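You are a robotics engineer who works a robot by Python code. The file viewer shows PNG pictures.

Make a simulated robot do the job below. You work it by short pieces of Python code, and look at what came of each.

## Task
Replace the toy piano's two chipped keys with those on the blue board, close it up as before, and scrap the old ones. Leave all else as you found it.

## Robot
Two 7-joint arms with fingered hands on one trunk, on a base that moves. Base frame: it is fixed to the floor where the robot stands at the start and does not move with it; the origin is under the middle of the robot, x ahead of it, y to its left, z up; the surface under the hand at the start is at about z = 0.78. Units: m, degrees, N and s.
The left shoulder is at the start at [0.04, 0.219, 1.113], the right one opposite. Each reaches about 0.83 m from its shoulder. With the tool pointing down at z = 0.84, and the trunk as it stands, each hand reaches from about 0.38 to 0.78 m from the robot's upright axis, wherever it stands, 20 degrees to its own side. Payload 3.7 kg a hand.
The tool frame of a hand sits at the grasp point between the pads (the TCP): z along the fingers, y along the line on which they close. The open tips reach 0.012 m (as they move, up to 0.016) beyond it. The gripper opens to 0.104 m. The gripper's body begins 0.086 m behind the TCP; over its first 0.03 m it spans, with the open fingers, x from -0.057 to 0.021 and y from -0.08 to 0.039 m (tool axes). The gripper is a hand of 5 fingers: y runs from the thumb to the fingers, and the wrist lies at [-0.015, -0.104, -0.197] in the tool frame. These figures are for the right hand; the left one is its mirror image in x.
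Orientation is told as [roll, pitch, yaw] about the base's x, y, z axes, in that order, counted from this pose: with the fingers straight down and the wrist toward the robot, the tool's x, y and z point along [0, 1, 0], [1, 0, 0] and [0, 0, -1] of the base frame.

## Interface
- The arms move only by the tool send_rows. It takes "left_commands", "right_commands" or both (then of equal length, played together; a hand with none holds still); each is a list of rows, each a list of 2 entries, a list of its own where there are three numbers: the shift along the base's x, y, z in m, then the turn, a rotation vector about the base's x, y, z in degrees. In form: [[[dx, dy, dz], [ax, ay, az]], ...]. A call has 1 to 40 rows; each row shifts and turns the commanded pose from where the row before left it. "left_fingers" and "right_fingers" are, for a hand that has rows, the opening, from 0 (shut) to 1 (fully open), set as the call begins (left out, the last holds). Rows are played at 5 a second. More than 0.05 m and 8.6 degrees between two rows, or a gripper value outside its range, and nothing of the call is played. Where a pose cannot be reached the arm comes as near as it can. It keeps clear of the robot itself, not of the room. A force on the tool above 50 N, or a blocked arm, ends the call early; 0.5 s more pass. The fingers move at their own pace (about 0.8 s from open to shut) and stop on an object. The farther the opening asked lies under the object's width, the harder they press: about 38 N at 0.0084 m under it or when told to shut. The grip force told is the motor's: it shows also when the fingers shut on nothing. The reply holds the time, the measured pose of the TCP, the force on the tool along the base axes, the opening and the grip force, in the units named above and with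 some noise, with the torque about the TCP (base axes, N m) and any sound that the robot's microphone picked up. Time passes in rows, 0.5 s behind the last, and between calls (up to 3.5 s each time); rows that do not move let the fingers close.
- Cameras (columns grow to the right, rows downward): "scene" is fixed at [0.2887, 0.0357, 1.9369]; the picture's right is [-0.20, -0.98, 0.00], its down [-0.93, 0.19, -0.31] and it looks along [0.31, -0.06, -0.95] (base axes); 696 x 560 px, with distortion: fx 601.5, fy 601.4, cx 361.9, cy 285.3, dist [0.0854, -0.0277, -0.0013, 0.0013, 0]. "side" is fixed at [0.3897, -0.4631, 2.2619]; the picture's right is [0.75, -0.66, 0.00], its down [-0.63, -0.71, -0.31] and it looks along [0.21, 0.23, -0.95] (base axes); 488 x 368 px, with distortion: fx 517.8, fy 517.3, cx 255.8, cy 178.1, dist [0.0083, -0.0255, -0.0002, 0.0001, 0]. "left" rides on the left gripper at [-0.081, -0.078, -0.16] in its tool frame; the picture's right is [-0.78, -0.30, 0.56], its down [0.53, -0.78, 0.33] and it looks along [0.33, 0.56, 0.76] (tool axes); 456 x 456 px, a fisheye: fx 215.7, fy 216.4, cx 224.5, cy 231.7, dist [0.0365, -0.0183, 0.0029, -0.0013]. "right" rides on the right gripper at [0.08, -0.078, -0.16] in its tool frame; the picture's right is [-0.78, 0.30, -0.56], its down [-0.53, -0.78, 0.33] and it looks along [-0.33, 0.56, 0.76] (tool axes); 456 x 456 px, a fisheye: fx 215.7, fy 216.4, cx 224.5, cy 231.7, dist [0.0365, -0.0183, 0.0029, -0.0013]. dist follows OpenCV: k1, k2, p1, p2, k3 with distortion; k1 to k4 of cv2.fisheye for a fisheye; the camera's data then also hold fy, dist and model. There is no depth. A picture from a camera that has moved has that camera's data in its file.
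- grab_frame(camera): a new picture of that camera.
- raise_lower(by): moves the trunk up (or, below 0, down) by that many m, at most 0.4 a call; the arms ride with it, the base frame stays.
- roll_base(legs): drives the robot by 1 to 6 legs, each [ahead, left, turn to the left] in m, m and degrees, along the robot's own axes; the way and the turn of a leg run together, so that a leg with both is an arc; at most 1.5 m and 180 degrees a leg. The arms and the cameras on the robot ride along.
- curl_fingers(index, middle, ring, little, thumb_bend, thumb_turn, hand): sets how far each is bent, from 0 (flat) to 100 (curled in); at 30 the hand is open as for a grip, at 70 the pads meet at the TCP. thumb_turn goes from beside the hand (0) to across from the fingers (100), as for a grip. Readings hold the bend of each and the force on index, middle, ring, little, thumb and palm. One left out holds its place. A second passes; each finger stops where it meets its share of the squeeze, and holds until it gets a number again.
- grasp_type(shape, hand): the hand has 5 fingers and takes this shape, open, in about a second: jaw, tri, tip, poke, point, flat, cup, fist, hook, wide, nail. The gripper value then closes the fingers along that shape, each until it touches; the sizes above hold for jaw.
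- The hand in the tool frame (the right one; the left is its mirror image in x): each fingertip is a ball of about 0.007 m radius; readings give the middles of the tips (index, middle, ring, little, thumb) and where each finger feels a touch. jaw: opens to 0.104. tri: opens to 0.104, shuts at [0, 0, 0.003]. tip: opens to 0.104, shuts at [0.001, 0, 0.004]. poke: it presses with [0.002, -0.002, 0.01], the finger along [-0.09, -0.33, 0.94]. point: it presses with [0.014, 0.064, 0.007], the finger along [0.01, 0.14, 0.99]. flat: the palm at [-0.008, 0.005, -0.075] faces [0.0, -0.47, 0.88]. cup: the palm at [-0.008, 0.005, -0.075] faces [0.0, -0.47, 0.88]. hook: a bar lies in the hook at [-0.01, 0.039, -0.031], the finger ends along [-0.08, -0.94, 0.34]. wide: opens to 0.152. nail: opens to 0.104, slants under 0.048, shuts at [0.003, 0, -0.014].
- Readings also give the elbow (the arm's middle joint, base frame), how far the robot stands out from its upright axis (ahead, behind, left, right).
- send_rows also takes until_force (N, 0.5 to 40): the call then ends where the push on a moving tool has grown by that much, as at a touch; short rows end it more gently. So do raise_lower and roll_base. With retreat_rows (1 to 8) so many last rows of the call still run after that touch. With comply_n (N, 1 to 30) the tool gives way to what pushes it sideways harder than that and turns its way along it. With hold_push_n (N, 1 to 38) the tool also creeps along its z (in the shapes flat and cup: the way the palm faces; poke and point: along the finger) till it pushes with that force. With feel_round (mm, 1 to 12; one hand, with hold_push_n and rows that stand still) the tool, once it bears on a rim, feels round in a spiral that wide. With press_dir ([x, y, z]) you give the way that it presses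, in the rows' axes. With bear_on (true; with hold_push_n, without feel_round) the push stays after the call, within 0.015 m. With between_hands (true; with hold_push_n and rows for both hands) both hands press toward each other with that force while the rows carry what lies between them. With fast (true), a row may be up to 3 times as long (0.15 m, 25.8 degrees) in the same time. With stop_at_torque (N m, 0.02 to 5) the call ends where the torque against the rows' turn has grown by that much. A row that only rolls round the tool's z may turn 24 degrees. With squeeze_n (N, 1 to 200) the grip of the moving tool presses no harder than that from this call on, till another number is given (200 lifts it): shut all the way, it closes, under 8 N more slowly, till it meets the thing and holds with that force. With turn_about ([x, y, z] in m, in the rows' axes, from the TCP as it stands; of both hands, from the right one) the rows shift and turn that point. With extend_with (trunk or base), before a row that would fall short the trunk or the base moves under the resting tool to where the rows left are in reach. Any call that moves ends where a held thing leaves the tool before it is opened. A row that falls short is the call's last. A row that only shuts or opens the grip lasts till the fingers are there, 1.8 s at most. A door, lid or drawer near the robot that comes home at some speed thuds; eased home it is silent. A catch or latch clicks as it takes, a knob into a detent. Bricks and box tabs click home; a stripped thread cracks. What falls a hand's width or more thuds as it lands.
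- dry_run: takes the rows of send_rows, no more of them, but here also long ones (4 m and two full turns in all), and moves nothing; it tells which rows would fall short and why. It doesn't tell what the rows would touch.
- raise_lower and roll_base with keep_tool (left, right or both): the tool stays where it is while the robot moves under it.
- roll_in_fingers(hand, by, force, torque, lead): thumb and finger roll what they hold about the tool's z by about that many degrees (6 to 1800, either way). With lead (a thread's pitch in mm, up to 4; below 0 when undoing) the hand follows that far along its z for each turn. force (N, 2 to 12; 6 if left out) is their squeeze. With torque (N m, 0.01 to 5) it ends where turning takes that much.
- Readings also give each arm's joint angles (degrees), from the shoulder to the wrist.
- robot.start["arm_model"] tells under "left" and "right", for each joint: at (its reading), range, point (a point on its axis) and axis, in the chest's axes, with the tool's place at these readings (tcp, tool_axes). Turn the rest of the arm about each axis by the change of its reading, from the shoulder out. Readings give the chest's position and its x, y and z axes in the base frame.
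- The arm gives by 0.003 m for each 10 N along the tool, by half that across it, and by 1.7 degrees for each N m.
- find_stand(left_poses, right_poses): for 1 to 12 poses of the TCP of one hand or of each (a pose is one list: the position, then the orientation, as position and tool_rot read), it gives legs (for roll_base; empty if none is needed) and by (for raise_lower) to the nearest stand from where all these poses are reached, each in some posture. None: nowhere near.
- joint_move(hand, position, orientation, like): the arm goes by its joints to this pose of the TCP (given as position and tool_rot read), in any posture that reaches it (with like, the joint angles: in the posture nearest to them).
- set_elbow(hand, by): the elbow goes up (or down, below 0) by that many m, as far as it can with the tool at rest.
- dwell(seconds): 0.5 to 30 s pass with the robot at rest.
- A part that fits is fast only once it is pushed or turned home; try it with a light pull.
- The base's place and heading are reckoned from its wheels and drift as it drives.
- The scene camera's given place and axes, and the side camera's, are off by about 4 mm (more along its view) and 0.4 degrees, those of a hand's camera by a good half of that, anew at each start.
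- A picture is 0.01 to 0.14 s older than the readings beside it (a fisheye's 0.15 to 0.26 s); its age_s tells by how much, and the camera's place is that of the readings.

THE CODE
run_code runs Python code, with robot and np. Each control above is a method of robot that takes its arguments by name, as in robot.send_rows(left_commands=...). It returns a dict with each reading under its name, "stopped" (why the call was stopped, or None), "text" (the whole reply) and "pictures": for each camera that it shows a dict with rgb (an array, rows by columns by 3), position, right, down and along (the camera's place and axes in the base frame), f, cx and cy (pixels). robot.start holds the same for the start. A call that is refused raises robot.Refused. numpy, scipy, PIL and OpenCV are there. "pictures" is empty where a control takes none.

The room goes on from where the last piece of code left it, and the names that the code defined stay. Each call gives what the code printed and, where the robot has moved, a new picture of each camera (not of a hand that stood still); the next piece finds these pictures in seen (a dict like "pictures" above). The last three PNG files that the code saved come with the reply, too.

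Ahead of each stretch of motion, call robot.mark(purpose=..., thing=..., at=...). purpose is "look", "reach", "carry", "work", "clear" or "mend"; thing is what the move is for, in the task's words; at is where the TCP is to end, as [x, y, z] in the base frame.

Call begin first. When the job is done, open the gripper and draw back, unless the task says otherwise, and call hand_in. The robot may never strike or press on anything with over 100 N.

Request:
begin()

```text
The code runs in /workdir/runs/start0.
clock: 0.0
left_position: [0.4824, 0.0971, 1.0533]
left_tool_rot: [0.0, 0.1, 0.0]
left_contact_force: [0.5, -0.4, -0.1]
left_torque: [-0.02, 0.0, 0.0]
left_finger_gap: 0.1039
left_gripper_force: 0.2
left_shape: jaw
left_bend: [30.0, 30.0, 30.0, 30.0, 30.0, 97.0]
left_finger forces: [0.0, 0.0, 0.1, 0.0, 0.0, 0.0]
left_fingertips: [[-0.0063, 0.0582, 0.0025], [0.0113, 0.059, 0.0041], [0.0279, 0.0608, -0.0004], [0.0426, 0.0577, -0.0186], [-0.0004, -0.0587, 0.0022]]
left_joint angles: [91.5, 32.1, -64.3, 111.1, 63.5, -104.3, 68.8]
left_elbow: [0.3183, 0.3727, 1.1278]
right_position: [0.4417, -0.2599, 1.0995]
right_tool_rot: [0.0, 0.1, 0.0]
right_contact_force: [0.2, -0.2, -0.8]
right_torque: [-0.03, -0.04, -0.01]
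right_finger_gap: 0.1036
right_gripper_force: 0.0
right_shape: jaw
right_bend: [30.0, 30.0, 30.0, 30.0, 30.0, 97.0]
right_finger forces: [0.1, 0.0, 0.0, 0.0, 0.1, 0.0]
right_fingertips: [[0.0064, 0.0581, 0.003], [-0.0117, 0.0588, 0.0045], [-0.0281, 0.0588, 0.0001], [-0.0435, 0.0576, -0.0187], [0.0008, -0.0593, 0.0019]]
right_joint angles: [82.0, 54.2, -39.3, 117.4, -107.6, 110.7, -131.4]
right_elbow: [0.2368, -0.4665, 1.1]
trunk travel left (down, up): [-0.35, 0.121]
robot x, y, heading: [-0.001, 0.0007, -0.0]
stands out: [0.558, 0.374, 0.444, 0.549]
chest position: [0.003, -0.0012, 1.1132]
chest axes: [[1.0, 0.0, -0.002], [0.0, 1.0, 0.0007], [0.002, -0.0007, 1.0]]
at 0 s; pictures: scene, right, left, side
```

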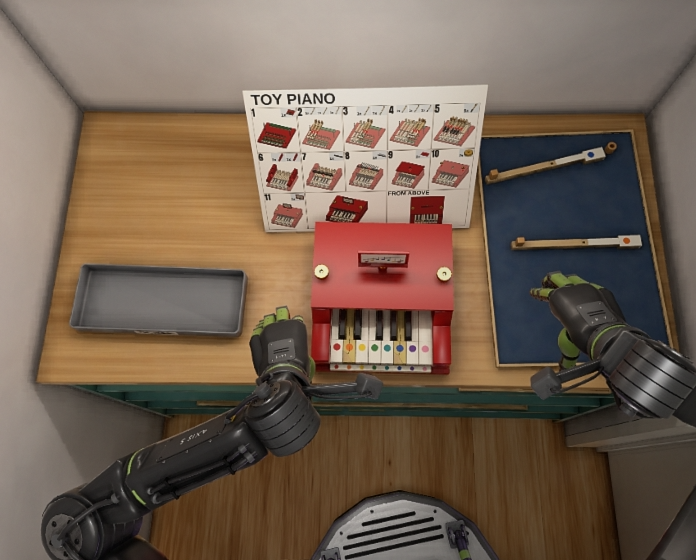

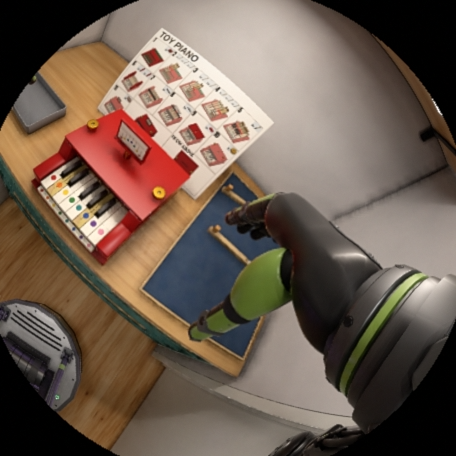

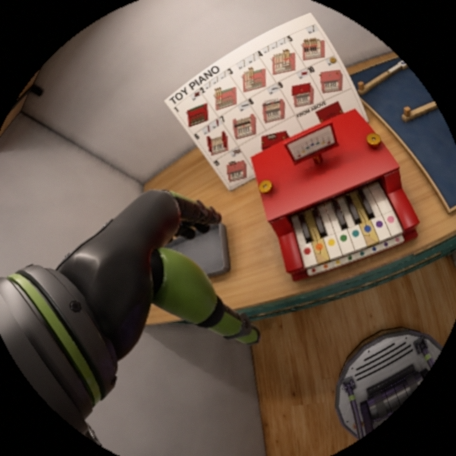

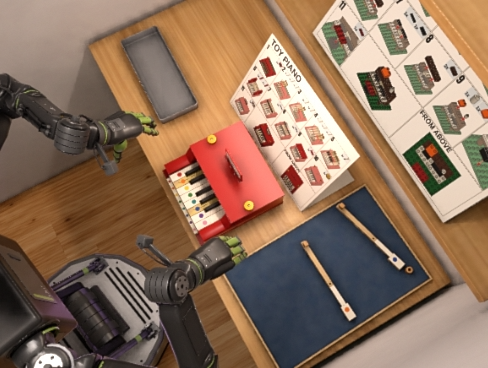

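```python
from PIL import Image
import cv2, os
print(os.getcwd())
print(robot.start.keys())
P=robot.start['pictures']
for k,v in P.items():
    print(k,{a:(b if a!='rgb' else b.shape) for a,b in v.items()})
def crop(rgb,x0,y0,x1,y1,s,name):
    im=Image.fromarray(rgb[y0:y1,x0:x1]).resize((int((x1-x0)*s),int((y1-y0)*s)),Image.BICUBIC)
    im.save(name); return im
crop(P['scene']['rgb'],235,80,495,240,5,'a.png')
crop(P['scene']['rgb'],290,210,470,390,6,'b.png')
crop(P['scene']['rgb'],470,120,680,380,4,'c.png')
print(robot.start['arm_model'])
```

```text
/workdir/runs/start0
dict_keys(['stopped', 'text', 'clock', 'left_position', 'left_tool_rot', 'left_contact_force', 'left_torque', 'left_finger_gap', 'left_gripper_force', 'left_shape', 'left_bend', 'left_finger forces', 'left_fingertips', 'left_joint angles', 'left_elbow', 'right_position', 'right_tool_rot', 'right_contact_force', 'right_torque', 'right_finger_gap', 'right_gripper_force', 'right_shape', 'right_bend', 'right_finger forces', 'right_fingertips', 'right_joint angles', 'right_elbow', 'trunk travel left (down, up)', 'robot x, y, heading', 'stands out', 'chest position', 'chest axes', 'pictures', 'arm_model'])
scene {'position': array([0.2887, 0.0357, 1.9369]), 'right': array([-0.1963, -0.9805,  0.    ]), 'down': array([-0.9312,  0.1864, -0.3132]), 'along': array([ 0.3071, -0.0615, -0.9497]), 'f': 601.5, 'cx': 361.9, 'cy': 285.3, 'fy': 601.4, 'dist': array([ 0.0854, -0.0277, -0.0013,  0.0013,  0.    ]), 'model': 'radial', 'age_s': 0.072, 'rgb': (560, 696, 3)}
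right {'position': array([ 0.3633, -0.1773,  1.2573]), 'right': array([ 0.2959, -0.777 ,  0.5556]), 'down': array([-0.7779, -0.5336, -0.3319]), 'along': array([ 0.5543, -0.334 , -0.7623]), 'f': 215.7, 'cx': 224.5, 'cy': 231.7, 'fy': 216.4, 'dist': array([ 0.0365, -0.0183,  0.0029, -0.0013]), 'model': 'fisheye', 'age_s': 0.191, 'rgb': (456, 456, 3)}
left {'position': array([0.4044, 0.0155, 1.212 ]), 'right': array([-0.2965, -0.7754, -0.5575]), 'down': array([-0.7772,  0.5351, -0.3308]), 'along': array([ 0.5549,  0.3353, -0.7614]), 'f': 215.7, 'cx': 224.5, 'cy': 231.7, 'fy': 216.4, 'dist': array([ 0.0365, -0.0183,  0.0029, -0.0013]), 'model': 'fisheye', 'age_s': 0.218, 'rgb': (456, 456, 3)}
side {'position': array([ 0.3897, -0.4631,  2.2619]), 'right': array([ 0.7479, -0.6639,  0.    ]), 'down': array([-0.6307, -0.7105, -0.3121]), 'along': array([ 0.2072,  0.2334, -0.9501]), 'f': 517.8, 'cx': 255.8, 'cy': 178.1, 'fy': 517.3, 'dist': array([ 0.0083, -0.0255, -0.0002,  0.0001,  0.    ]), 'model': 'radial', 'age_s': 0.066, 'rgb': (368, 488, 3)}
{'left': {'at': [91.48, 32.11, -64.33, 111.1, 63.5, -104.25, 68.83], 'range': [[-66.0, 170.0], [-23.0, 147.0], [-147.0, 147.0], [2.0, 144.0], [-164.0, 164.0], [-115.0, 115.0], [-172.0, 172.0]], 'point': [[0.0378, 0.1514, 0.0006], [0.0378, 0.22, 0.0005], [0.1184, 0.2705, 0.0027], [0.3157, 0.3733, 0.0168], [0.3472, 0.2931, 0.0587], [0.3732, 0.1133, 0.1401], [0.4064, 0.1132, 0.0963]], 'axis': [[0.0, -1.0, 0.0007], [-0.0278, 0.0007, 0.9996], [-0.8467, -0.5316, -0.0232], [0.2553, -0.3676, -0.8942], [-0.1308, 0.9033, -0.4087], [-0.7434, -0.3621, -0.5624], [-0.6035, 0.0008, 0.7973]], 'slides': [False, False, False, False, False, False, False], 'tcp': [0.4781, 0.0981, -0.0569], 'tool_axes': [[-0.0002, 1.0, -0.0012], [1.0, 0.0003, 0.0022], [0.0022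, -0.0012, -1.0]]}, 'right': {'at': [82.02, 54.22, -39.26, 117.43, -107.6, 110.73, -131.35], 'range': [[-66.0, 170.0], [-23.0, 147.0], [-147.0, 147.0], [2.0, 144.0], [-164.0, 164.0], [-115.0, 115.0], [-172.0, 172.0]], 'point': [[0.0378, -0.1498, 0.0008], [0.0378, -0.2183, 0.0008], [0.093, -0.2955, -0.0067], [0.2339, -0.4683, -0.0105], [0.2759, -0.4134, 0.0559], [0.3314, -0.2735, 0.1862], [0.3646, -0.2736, 0.1424]], 'axis': [[0.0, -1.0, 0.0007], [-0.137, -0.0007, -0.9906], [0.5792, -0.8113, -0.0795], [-0.5355, -0.4522, 0.7133], [0.2787, 0.7026, 0.6547], [-0.598, 0.6604, -0.4542], [0.6041, -0.001, -0.7969]], 'slides': [False, False, False, False, False, False, False], 'tcp': [0.4364, -0.2587, -0.0107], 'tool_axes': [[0.0002, 1.0, -0.001], [1.0, -0.0002, 0.0029], [0.0029, -0.001, -1.0]]}}
at 0 s; pictures: a.png, b.png, c.png
```

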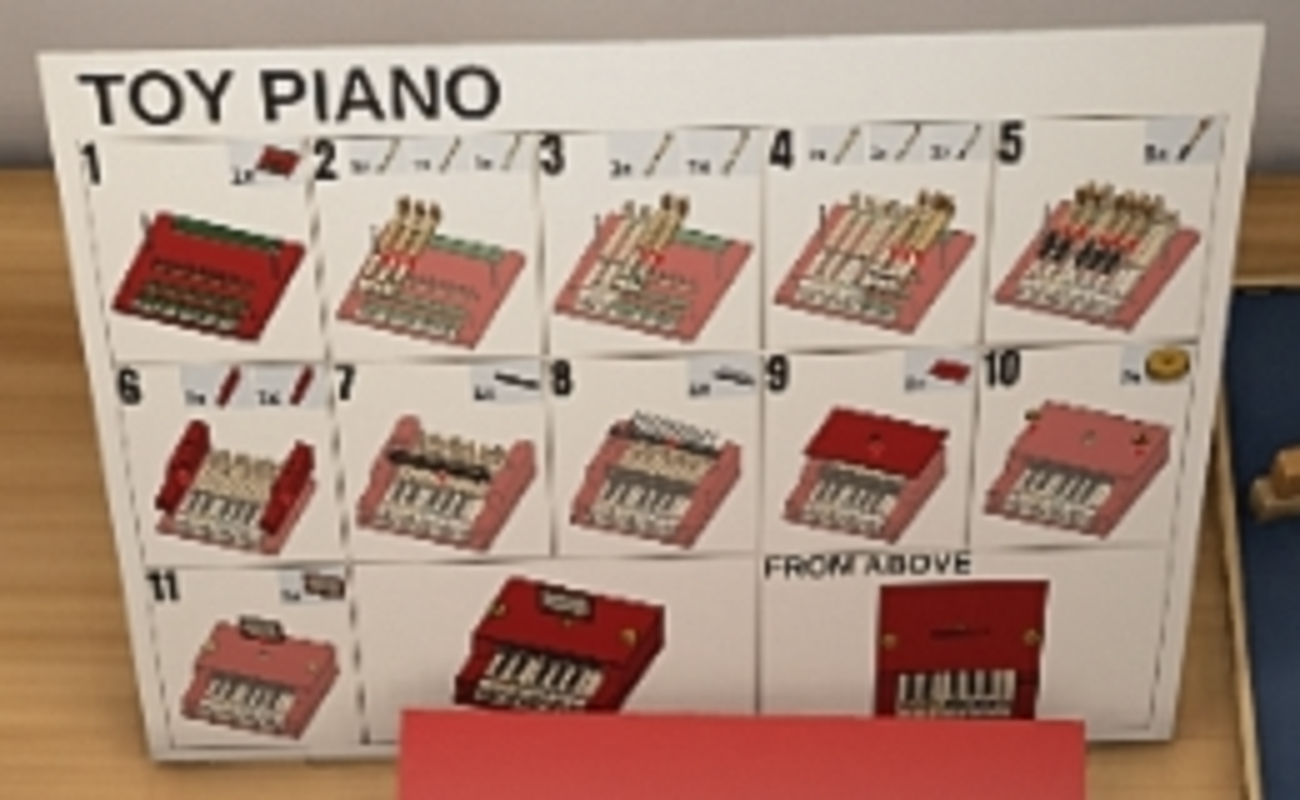

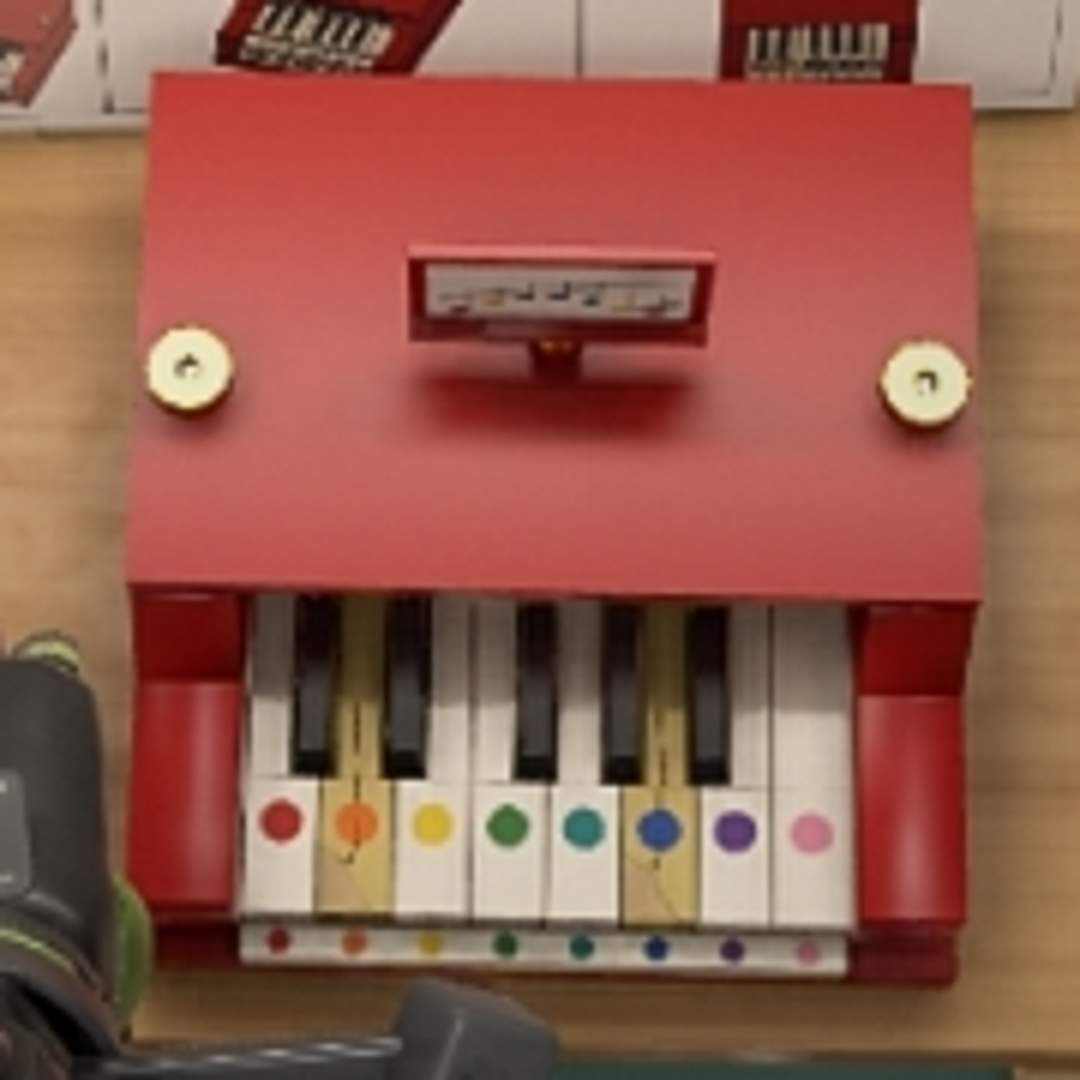

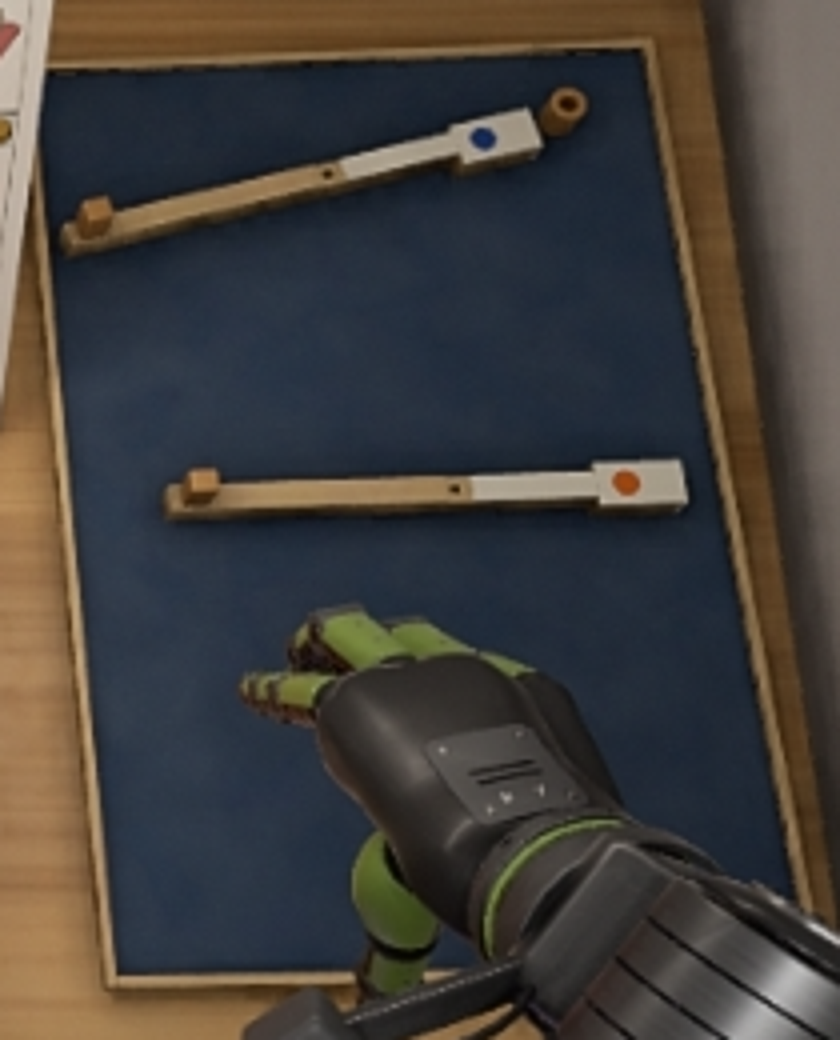

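```python
def avg(cam,n=8):
    fr=[]
    for i in range(n):
        r=robot.grab_frame(camera=cam)
        p=r['pictures'][cam]; fr.append(p['rgb'].astype(float))
    p=dict(p); p['rgb']=np.clip(np.mean(fr,0),0,255).astype(np.uint8); return p
S0=avg('scene',12); D0=avg('side',12); L0=avg('left',8); R0=avg('right',8)
def crop(rgb,x0,y0,x1,y1,s,name):
    im=Image.fromarray(rgb[y0:y1,x0:x1]).resize((int((x1-x0)*s),int((y1-y0)*s)),Image.LANCZOS)
    im.save(name); return im
crop(D0['rgb'],0,0,488,368,3,'a.png')
crop(L0['rgb'],150,0,456,300,4,'b.png')
crop(R0['rgb'],0,20,300,320,4,'c.png')
```

```text
at 0 s; pictures: a.png, b.png, c.png
```

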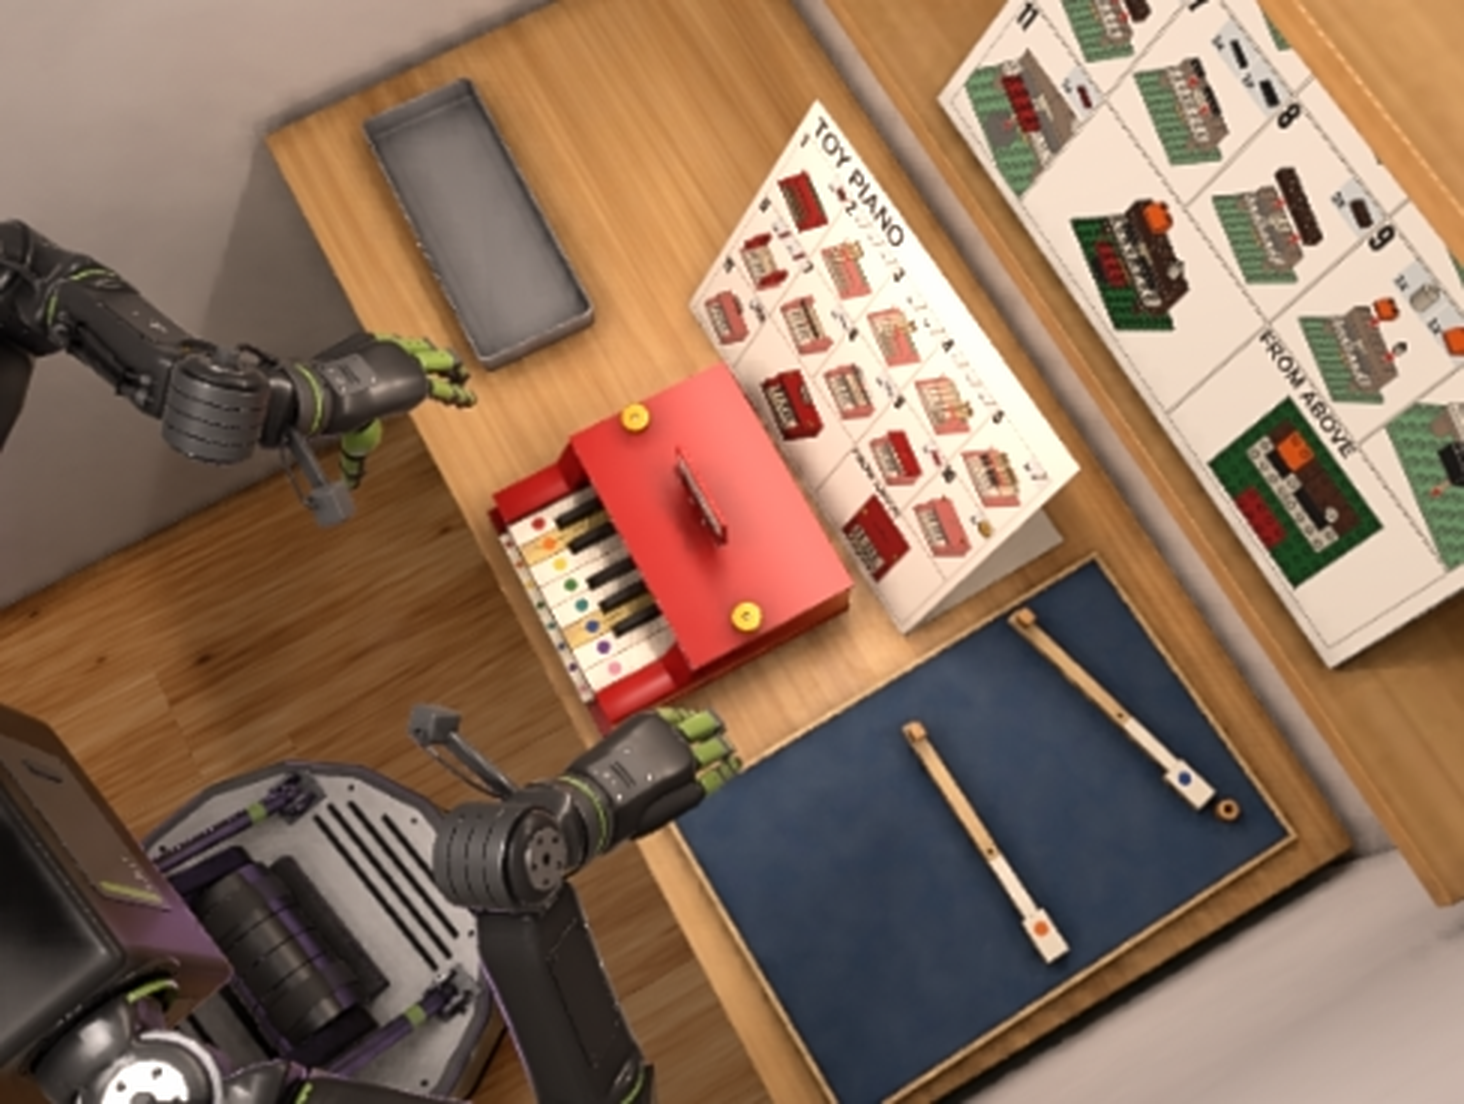

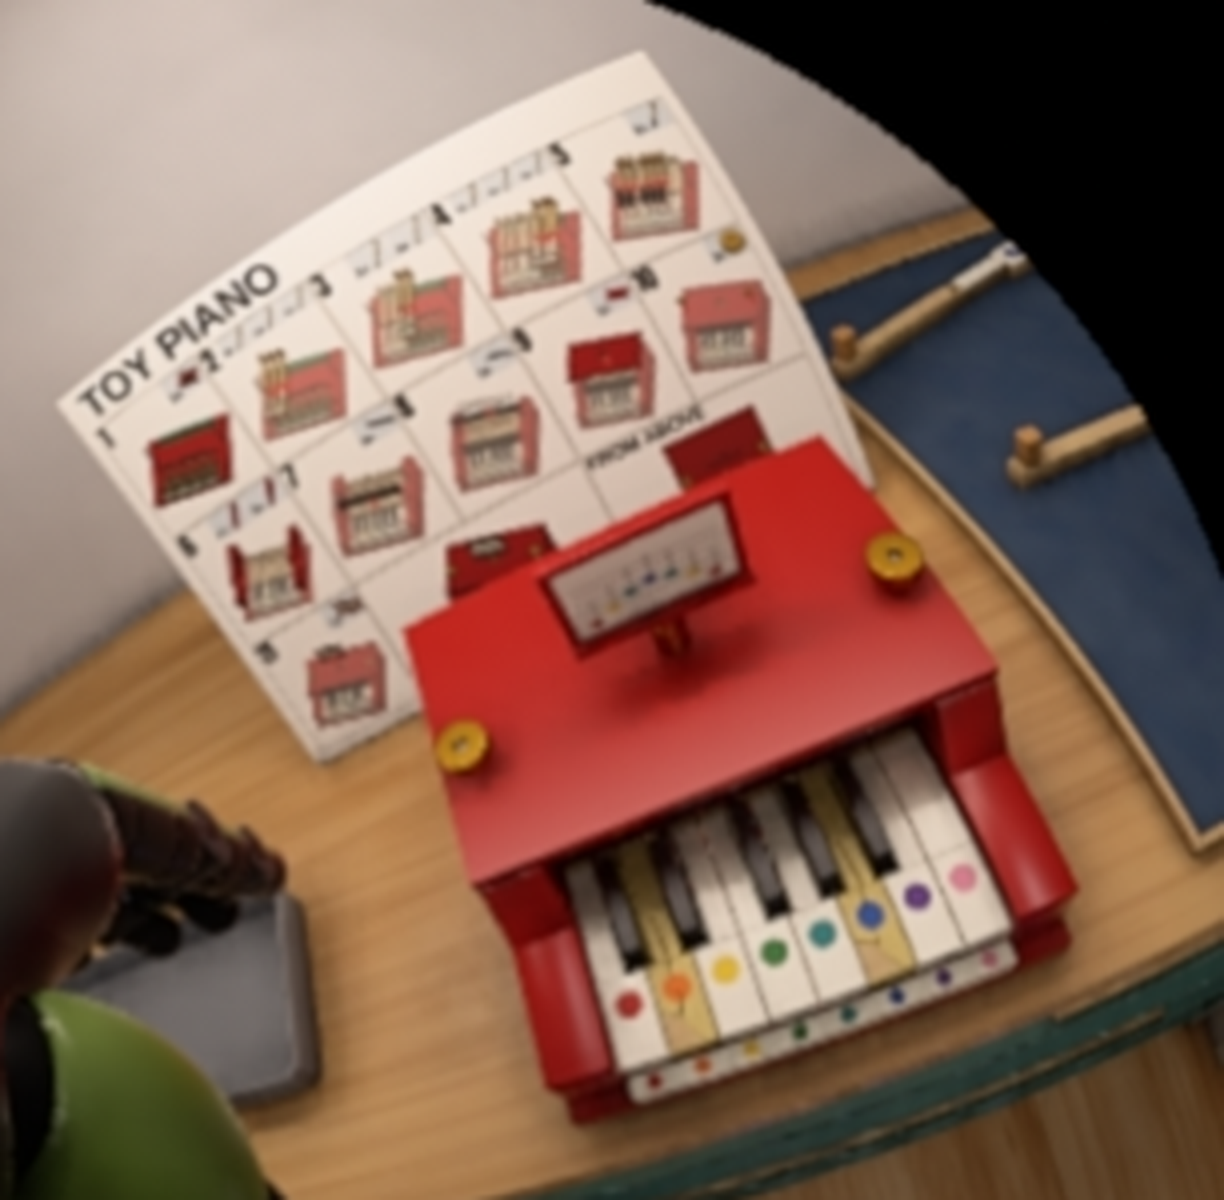

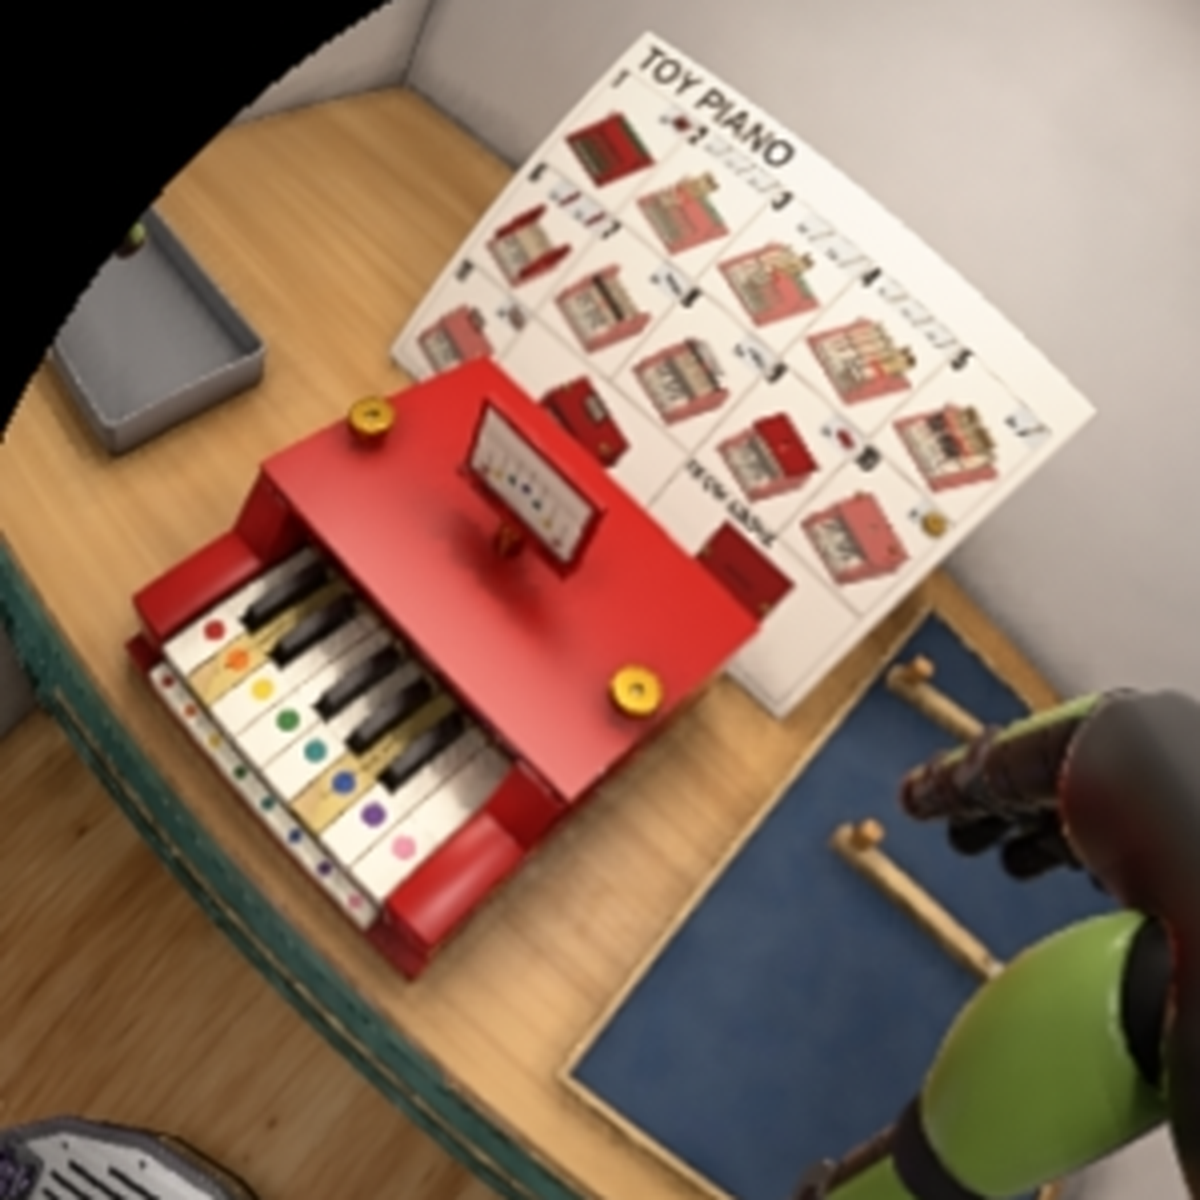

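```python
from scipy.spatial.transform import Rotation as Rot
from scipy.optimize import least_squares
def Kmat(c): return np.array([[c['f'],0,c['cx']],[0,c['fy'],c['cy']],[0,0,1.]])
def Rc(c):
    M=np.array([c['right'],c['down'],c['along']],float)
    u,s,vt=np.linalg.svd(M); return u@vt
def proj(c,X):
    X=np.atleast_2d(np.array(X,float)); q=(X-np.array(c['position']))@Rc(c).T
    if c['model']=='fisheye':
        r=np.hypot(q[:,0],q[:,1])+1e-12; th=np.arctan2(r,q[:,2]); k=c['dist']
        td=th*(1+k[0]*th**2+k[1]*th**4+k[2]*th**6+k[3]*th**8)
        return np.c_[c['f']*td*q[:,0]/r+c['cx'],c['fy']*td*q[:,1]/r+c['cy']]
    x=q[:,0]/q[:,2]; y=q[:,1]/q[:,2]; k1,k2,p1,p2,k3=c['dist']; r2=x*x+y*y
    d=1+k1*r2+k2*r2**2+k3*r2**3
    xd=x*d+2*p1*x*y+p2*(r2+2*x*x); yd=y*d+p1*(r2+2*y*y)+2*p2*x*y
    return np.c_[c['f']*xd+c['cx'],c['fy']*yd+c['cy']]
def ray(c,uv):
    u,v=uv
    if c['model']=='fisheye':
        x=(u-c['cx'])/c['f']; y=(v-c['cy'])/c['fy']; td=np.hypot(x,y)+1e-12; th=td; k=c['dist']
        for i in range(30): th=td/(1+k[0]*th**2+k[1]*th**4+k[2]*th**6+k[3]*th**8)
        d=np.array([np.sin(th)*x/td,np.sin(th)*y/td,np.cos(th)])
    else:
        p=cv2.undistortPoints(np.array([[[u,v]]],float),Kmat(c),np.array(c['dist'],float))[0,0]
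        d=np.array([p[0],p[1],1.]); d/=np.linalg.norm(d)
    return Rc(c).T@d
def onz(c,uv,z):
    d=ray(c,uv); o=np.array(c['position']); return o+d*(z-o[2])/d[2]
def tri(*obs):
    A=np.zeros((3,3)); b=np.zeros(3)
    for c,uv in obs:
        d=ray(c,uv); M=np.eye(3)-np.outer(d,d); o=np.array(c['position'])
        w=(c['f']/np.linalg.norm(o-np.array([0.55,-0.1,0.85])))**2
        A+=w*M; b+=w*M@o
    X=np.linalg.solve(A,b)
    return X,[np.round(proj(c,X)[0]-np.array(uv),1) for c,uv in obs]
def unc(x,y,x0,y0,s): return (x0+(x+0.5)/s-0.5,y0+(y+0.5)/s-0.5)
np.set_printoptions(precision=4,suppress=True,linewidth=150)
crop(S0['rgb'],245,100,370,235,10,'a.png')
crop(S0['rgb'],340,100,485,235,10,'b.png')
sc=lambda x,y:unc(x,y,290,210,6); sd=lambda x,y:unc(x,y,0,0,3); lf=lambda x,y:unc(x,y,150,0,4); rt=lambda x,y:unc(x,y,0,20,4)
feat={'nutL':[(189,368),(635,417),(461,744),(371,414)],
'nutR':[(925,383),(746,616),(894,556),(636,690)],
'lidFL':[(128,582),(570,437),(474,884),(262,466)],
'lidFR':[(981,601),(693,669),(998,670),(567,803)],
'lidBL':[(153,72),(722,362),(404,630),(487,355)],
'lidBR':[(971,87),(852,581),(820,436),(759,625)],
'red':[(281,821),(538,523),(629,1004),(214,630)],
'pink':[(812,833),(614,668),(962,878),(404,847)],
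'blue':[(659,829),(592,626),(870,915),(343,782)],
'green':[(508,825),(571,584),(774,952),(287,720)],
'standTL':[(408,247),(676,448),(538,576),(484,399)],
'standTR':[(716,253),(725,535),(733,489),(606,513)],
}
for k,f in feat.items():
    print(k,tri((S0,sc(*f[0])),(D0,sd(*f[1])),(L0,lf(*f[2])),(R0,rt(*f[3]))), tri((L0,lf(*f[2])),(R0,rt(*f[3])))[0])
```

```text
nutL (array([0.6665, 0.0406, 0.8983]), [array([-2.3,  0.4]), array([-0.4,  1.8]), array([ 1.2, -0.4]), array([ 1.3, -1. ])]) [0.6675 0.0431 0.8954]
nutR (array([ 0.6185, -0.1757,  0.8943]), [array([-4.1,  1. ]), array([0.2, 1.7]), array([ 1.2, -0.8]), array([2.4, 0.1])]) [ 0.6163 -0.1715  0.8955]
lidFL (array([0.6089, 0.0703, 0.8826]), [array([-2.1, -0.2]), array([-0.4,  2.4]), array([ 1.2, -0.5]), array([ 0.5, -1.1])]) [0.6121 0.0736 0.8761]
lidFR (array([ 0.5519, -0.178 ,  0.8797]), [array([-4.5,  0.9]), array([0.2, 1.8]), array([ 1.5, -1.1]), array([2.5, 0.2])]) [ 0.5509 -0.1739  0.8797]
lidBL (array([0.7717, 0.0345, 0.8824]), [array([-2.2,  1. ]), array([0.1, 1.4]), array([ 0.8, -0.3]), array([ 1.4, -0.8])]) [0.7706 0.0363 0.8818]
lidBR (array([ 0.7157, -0.2143,  0.8815]), [array([-4.8,  1.5]), array([0.5, 2.2]), array([ 0.5, -0.9]), array([2.9, 0.6])]) [ 0.7079 -0.2074  0.8871]
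red (array([0.5365, 0.0388, 0.8424]), [array([-2.4, -0.4]), array([-0.5,  2. ]), array([ 1.9, -0.7]), array([ 0.1, -1. ])]) [0.5404 0.0433 0.831 ]
pink (array([ 0.5016, -0.1183,  0.8378]), [array([-4.2,  0. ]), array([-0.2,  1.5]), array([ 2.3, -1.3]), array([1.2, 0.4])]) [ 0.5032 -0.1152  0.8324]
blue (array([ 0.5114, -0.0732,  0.8401]), [array([-3.5, -0. ]), array([-0.4,  1.5]), array([ 2.2, -1.2]), array([ 0.9, -0.1])]) [ 0.5133 -0.0701  0.8333]
green (array([ 0.5216, -0.0284,  0.8406]), [array([-3.1, -0.1]), array([-0.7,  1.8]), array([ 2.2, -1.1]), array([ 0.8, -0.6])]) [ 0.5239 -0.025   0.8321]
standTL (array([ 0.6664, -0.0283,  0.9571]), [array([-2.2,  2. ]), array([0.6, 0.9]), array([ 0.9, -0. ]), array([ 2.6, -1.3])]) [ 0.6621 -0.0268  0.959 ]
standTR (array([ 0.648 , -0.1159,  0.9551]), [array([-2.3,  1.9]), array([ 0.4, -0.6]), array([ 0.7, -0.7]), array([2.4, 0.3])]) [ 0.6441 -0.1126  0.9577]
at 0 s; pictures: a.png, b.png
```

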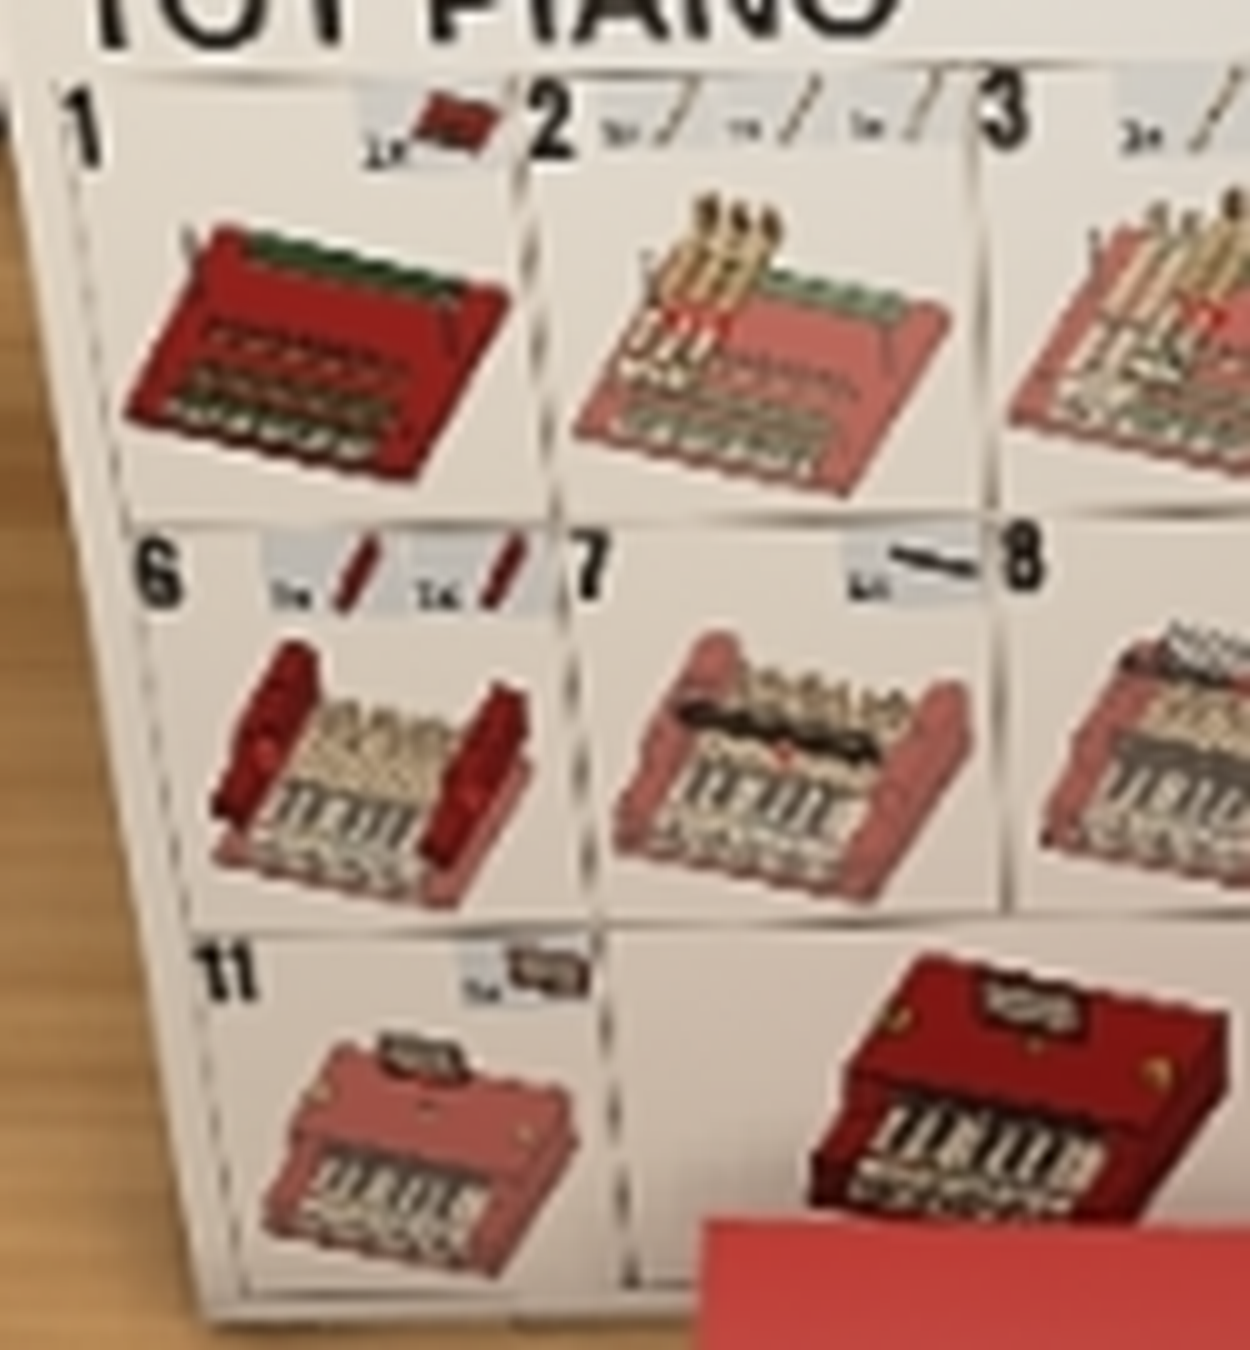

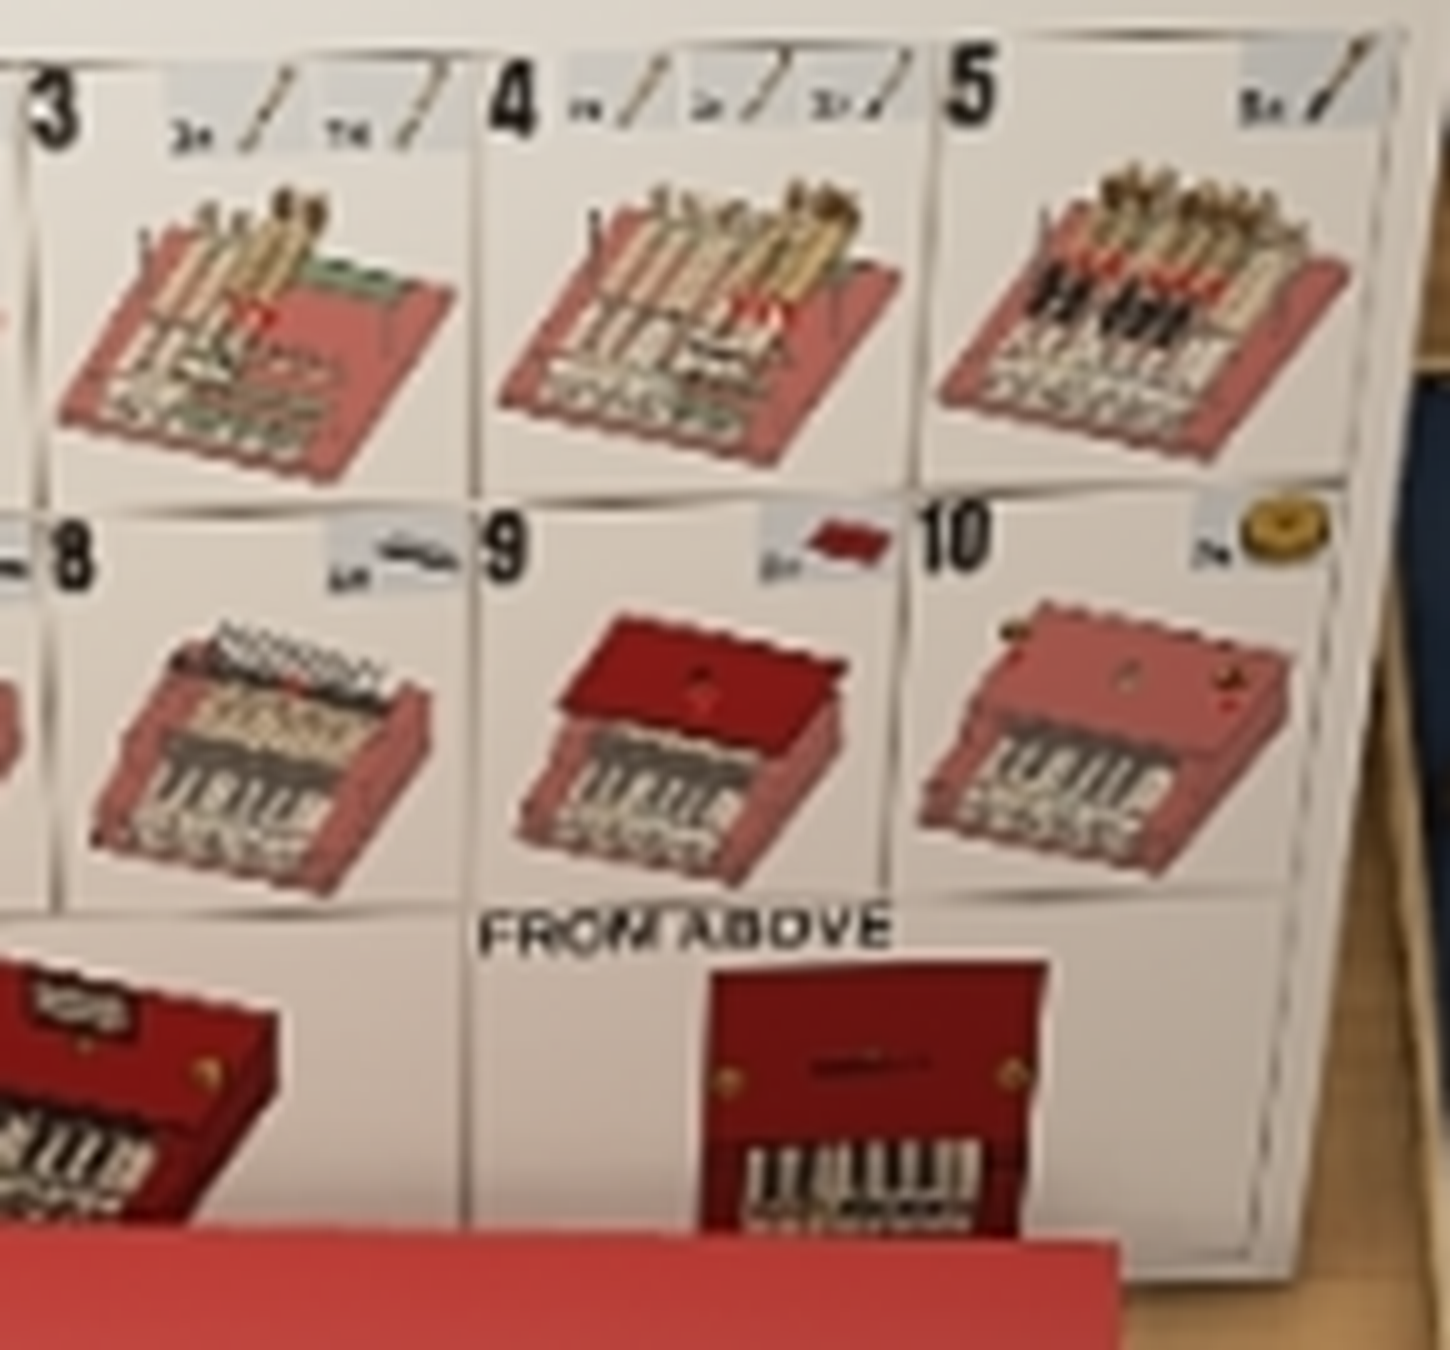

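```python
crop(S0['rgb'],470,120,670,270,7,'a.png')
crop(D0['rgb'],280,175,450,335,8,'b.png')
crop(S0['rgb'],30,240,330,400,5,'c.png')
```

```text
at 0 s; pictures: a.png, b.png, c.png
```

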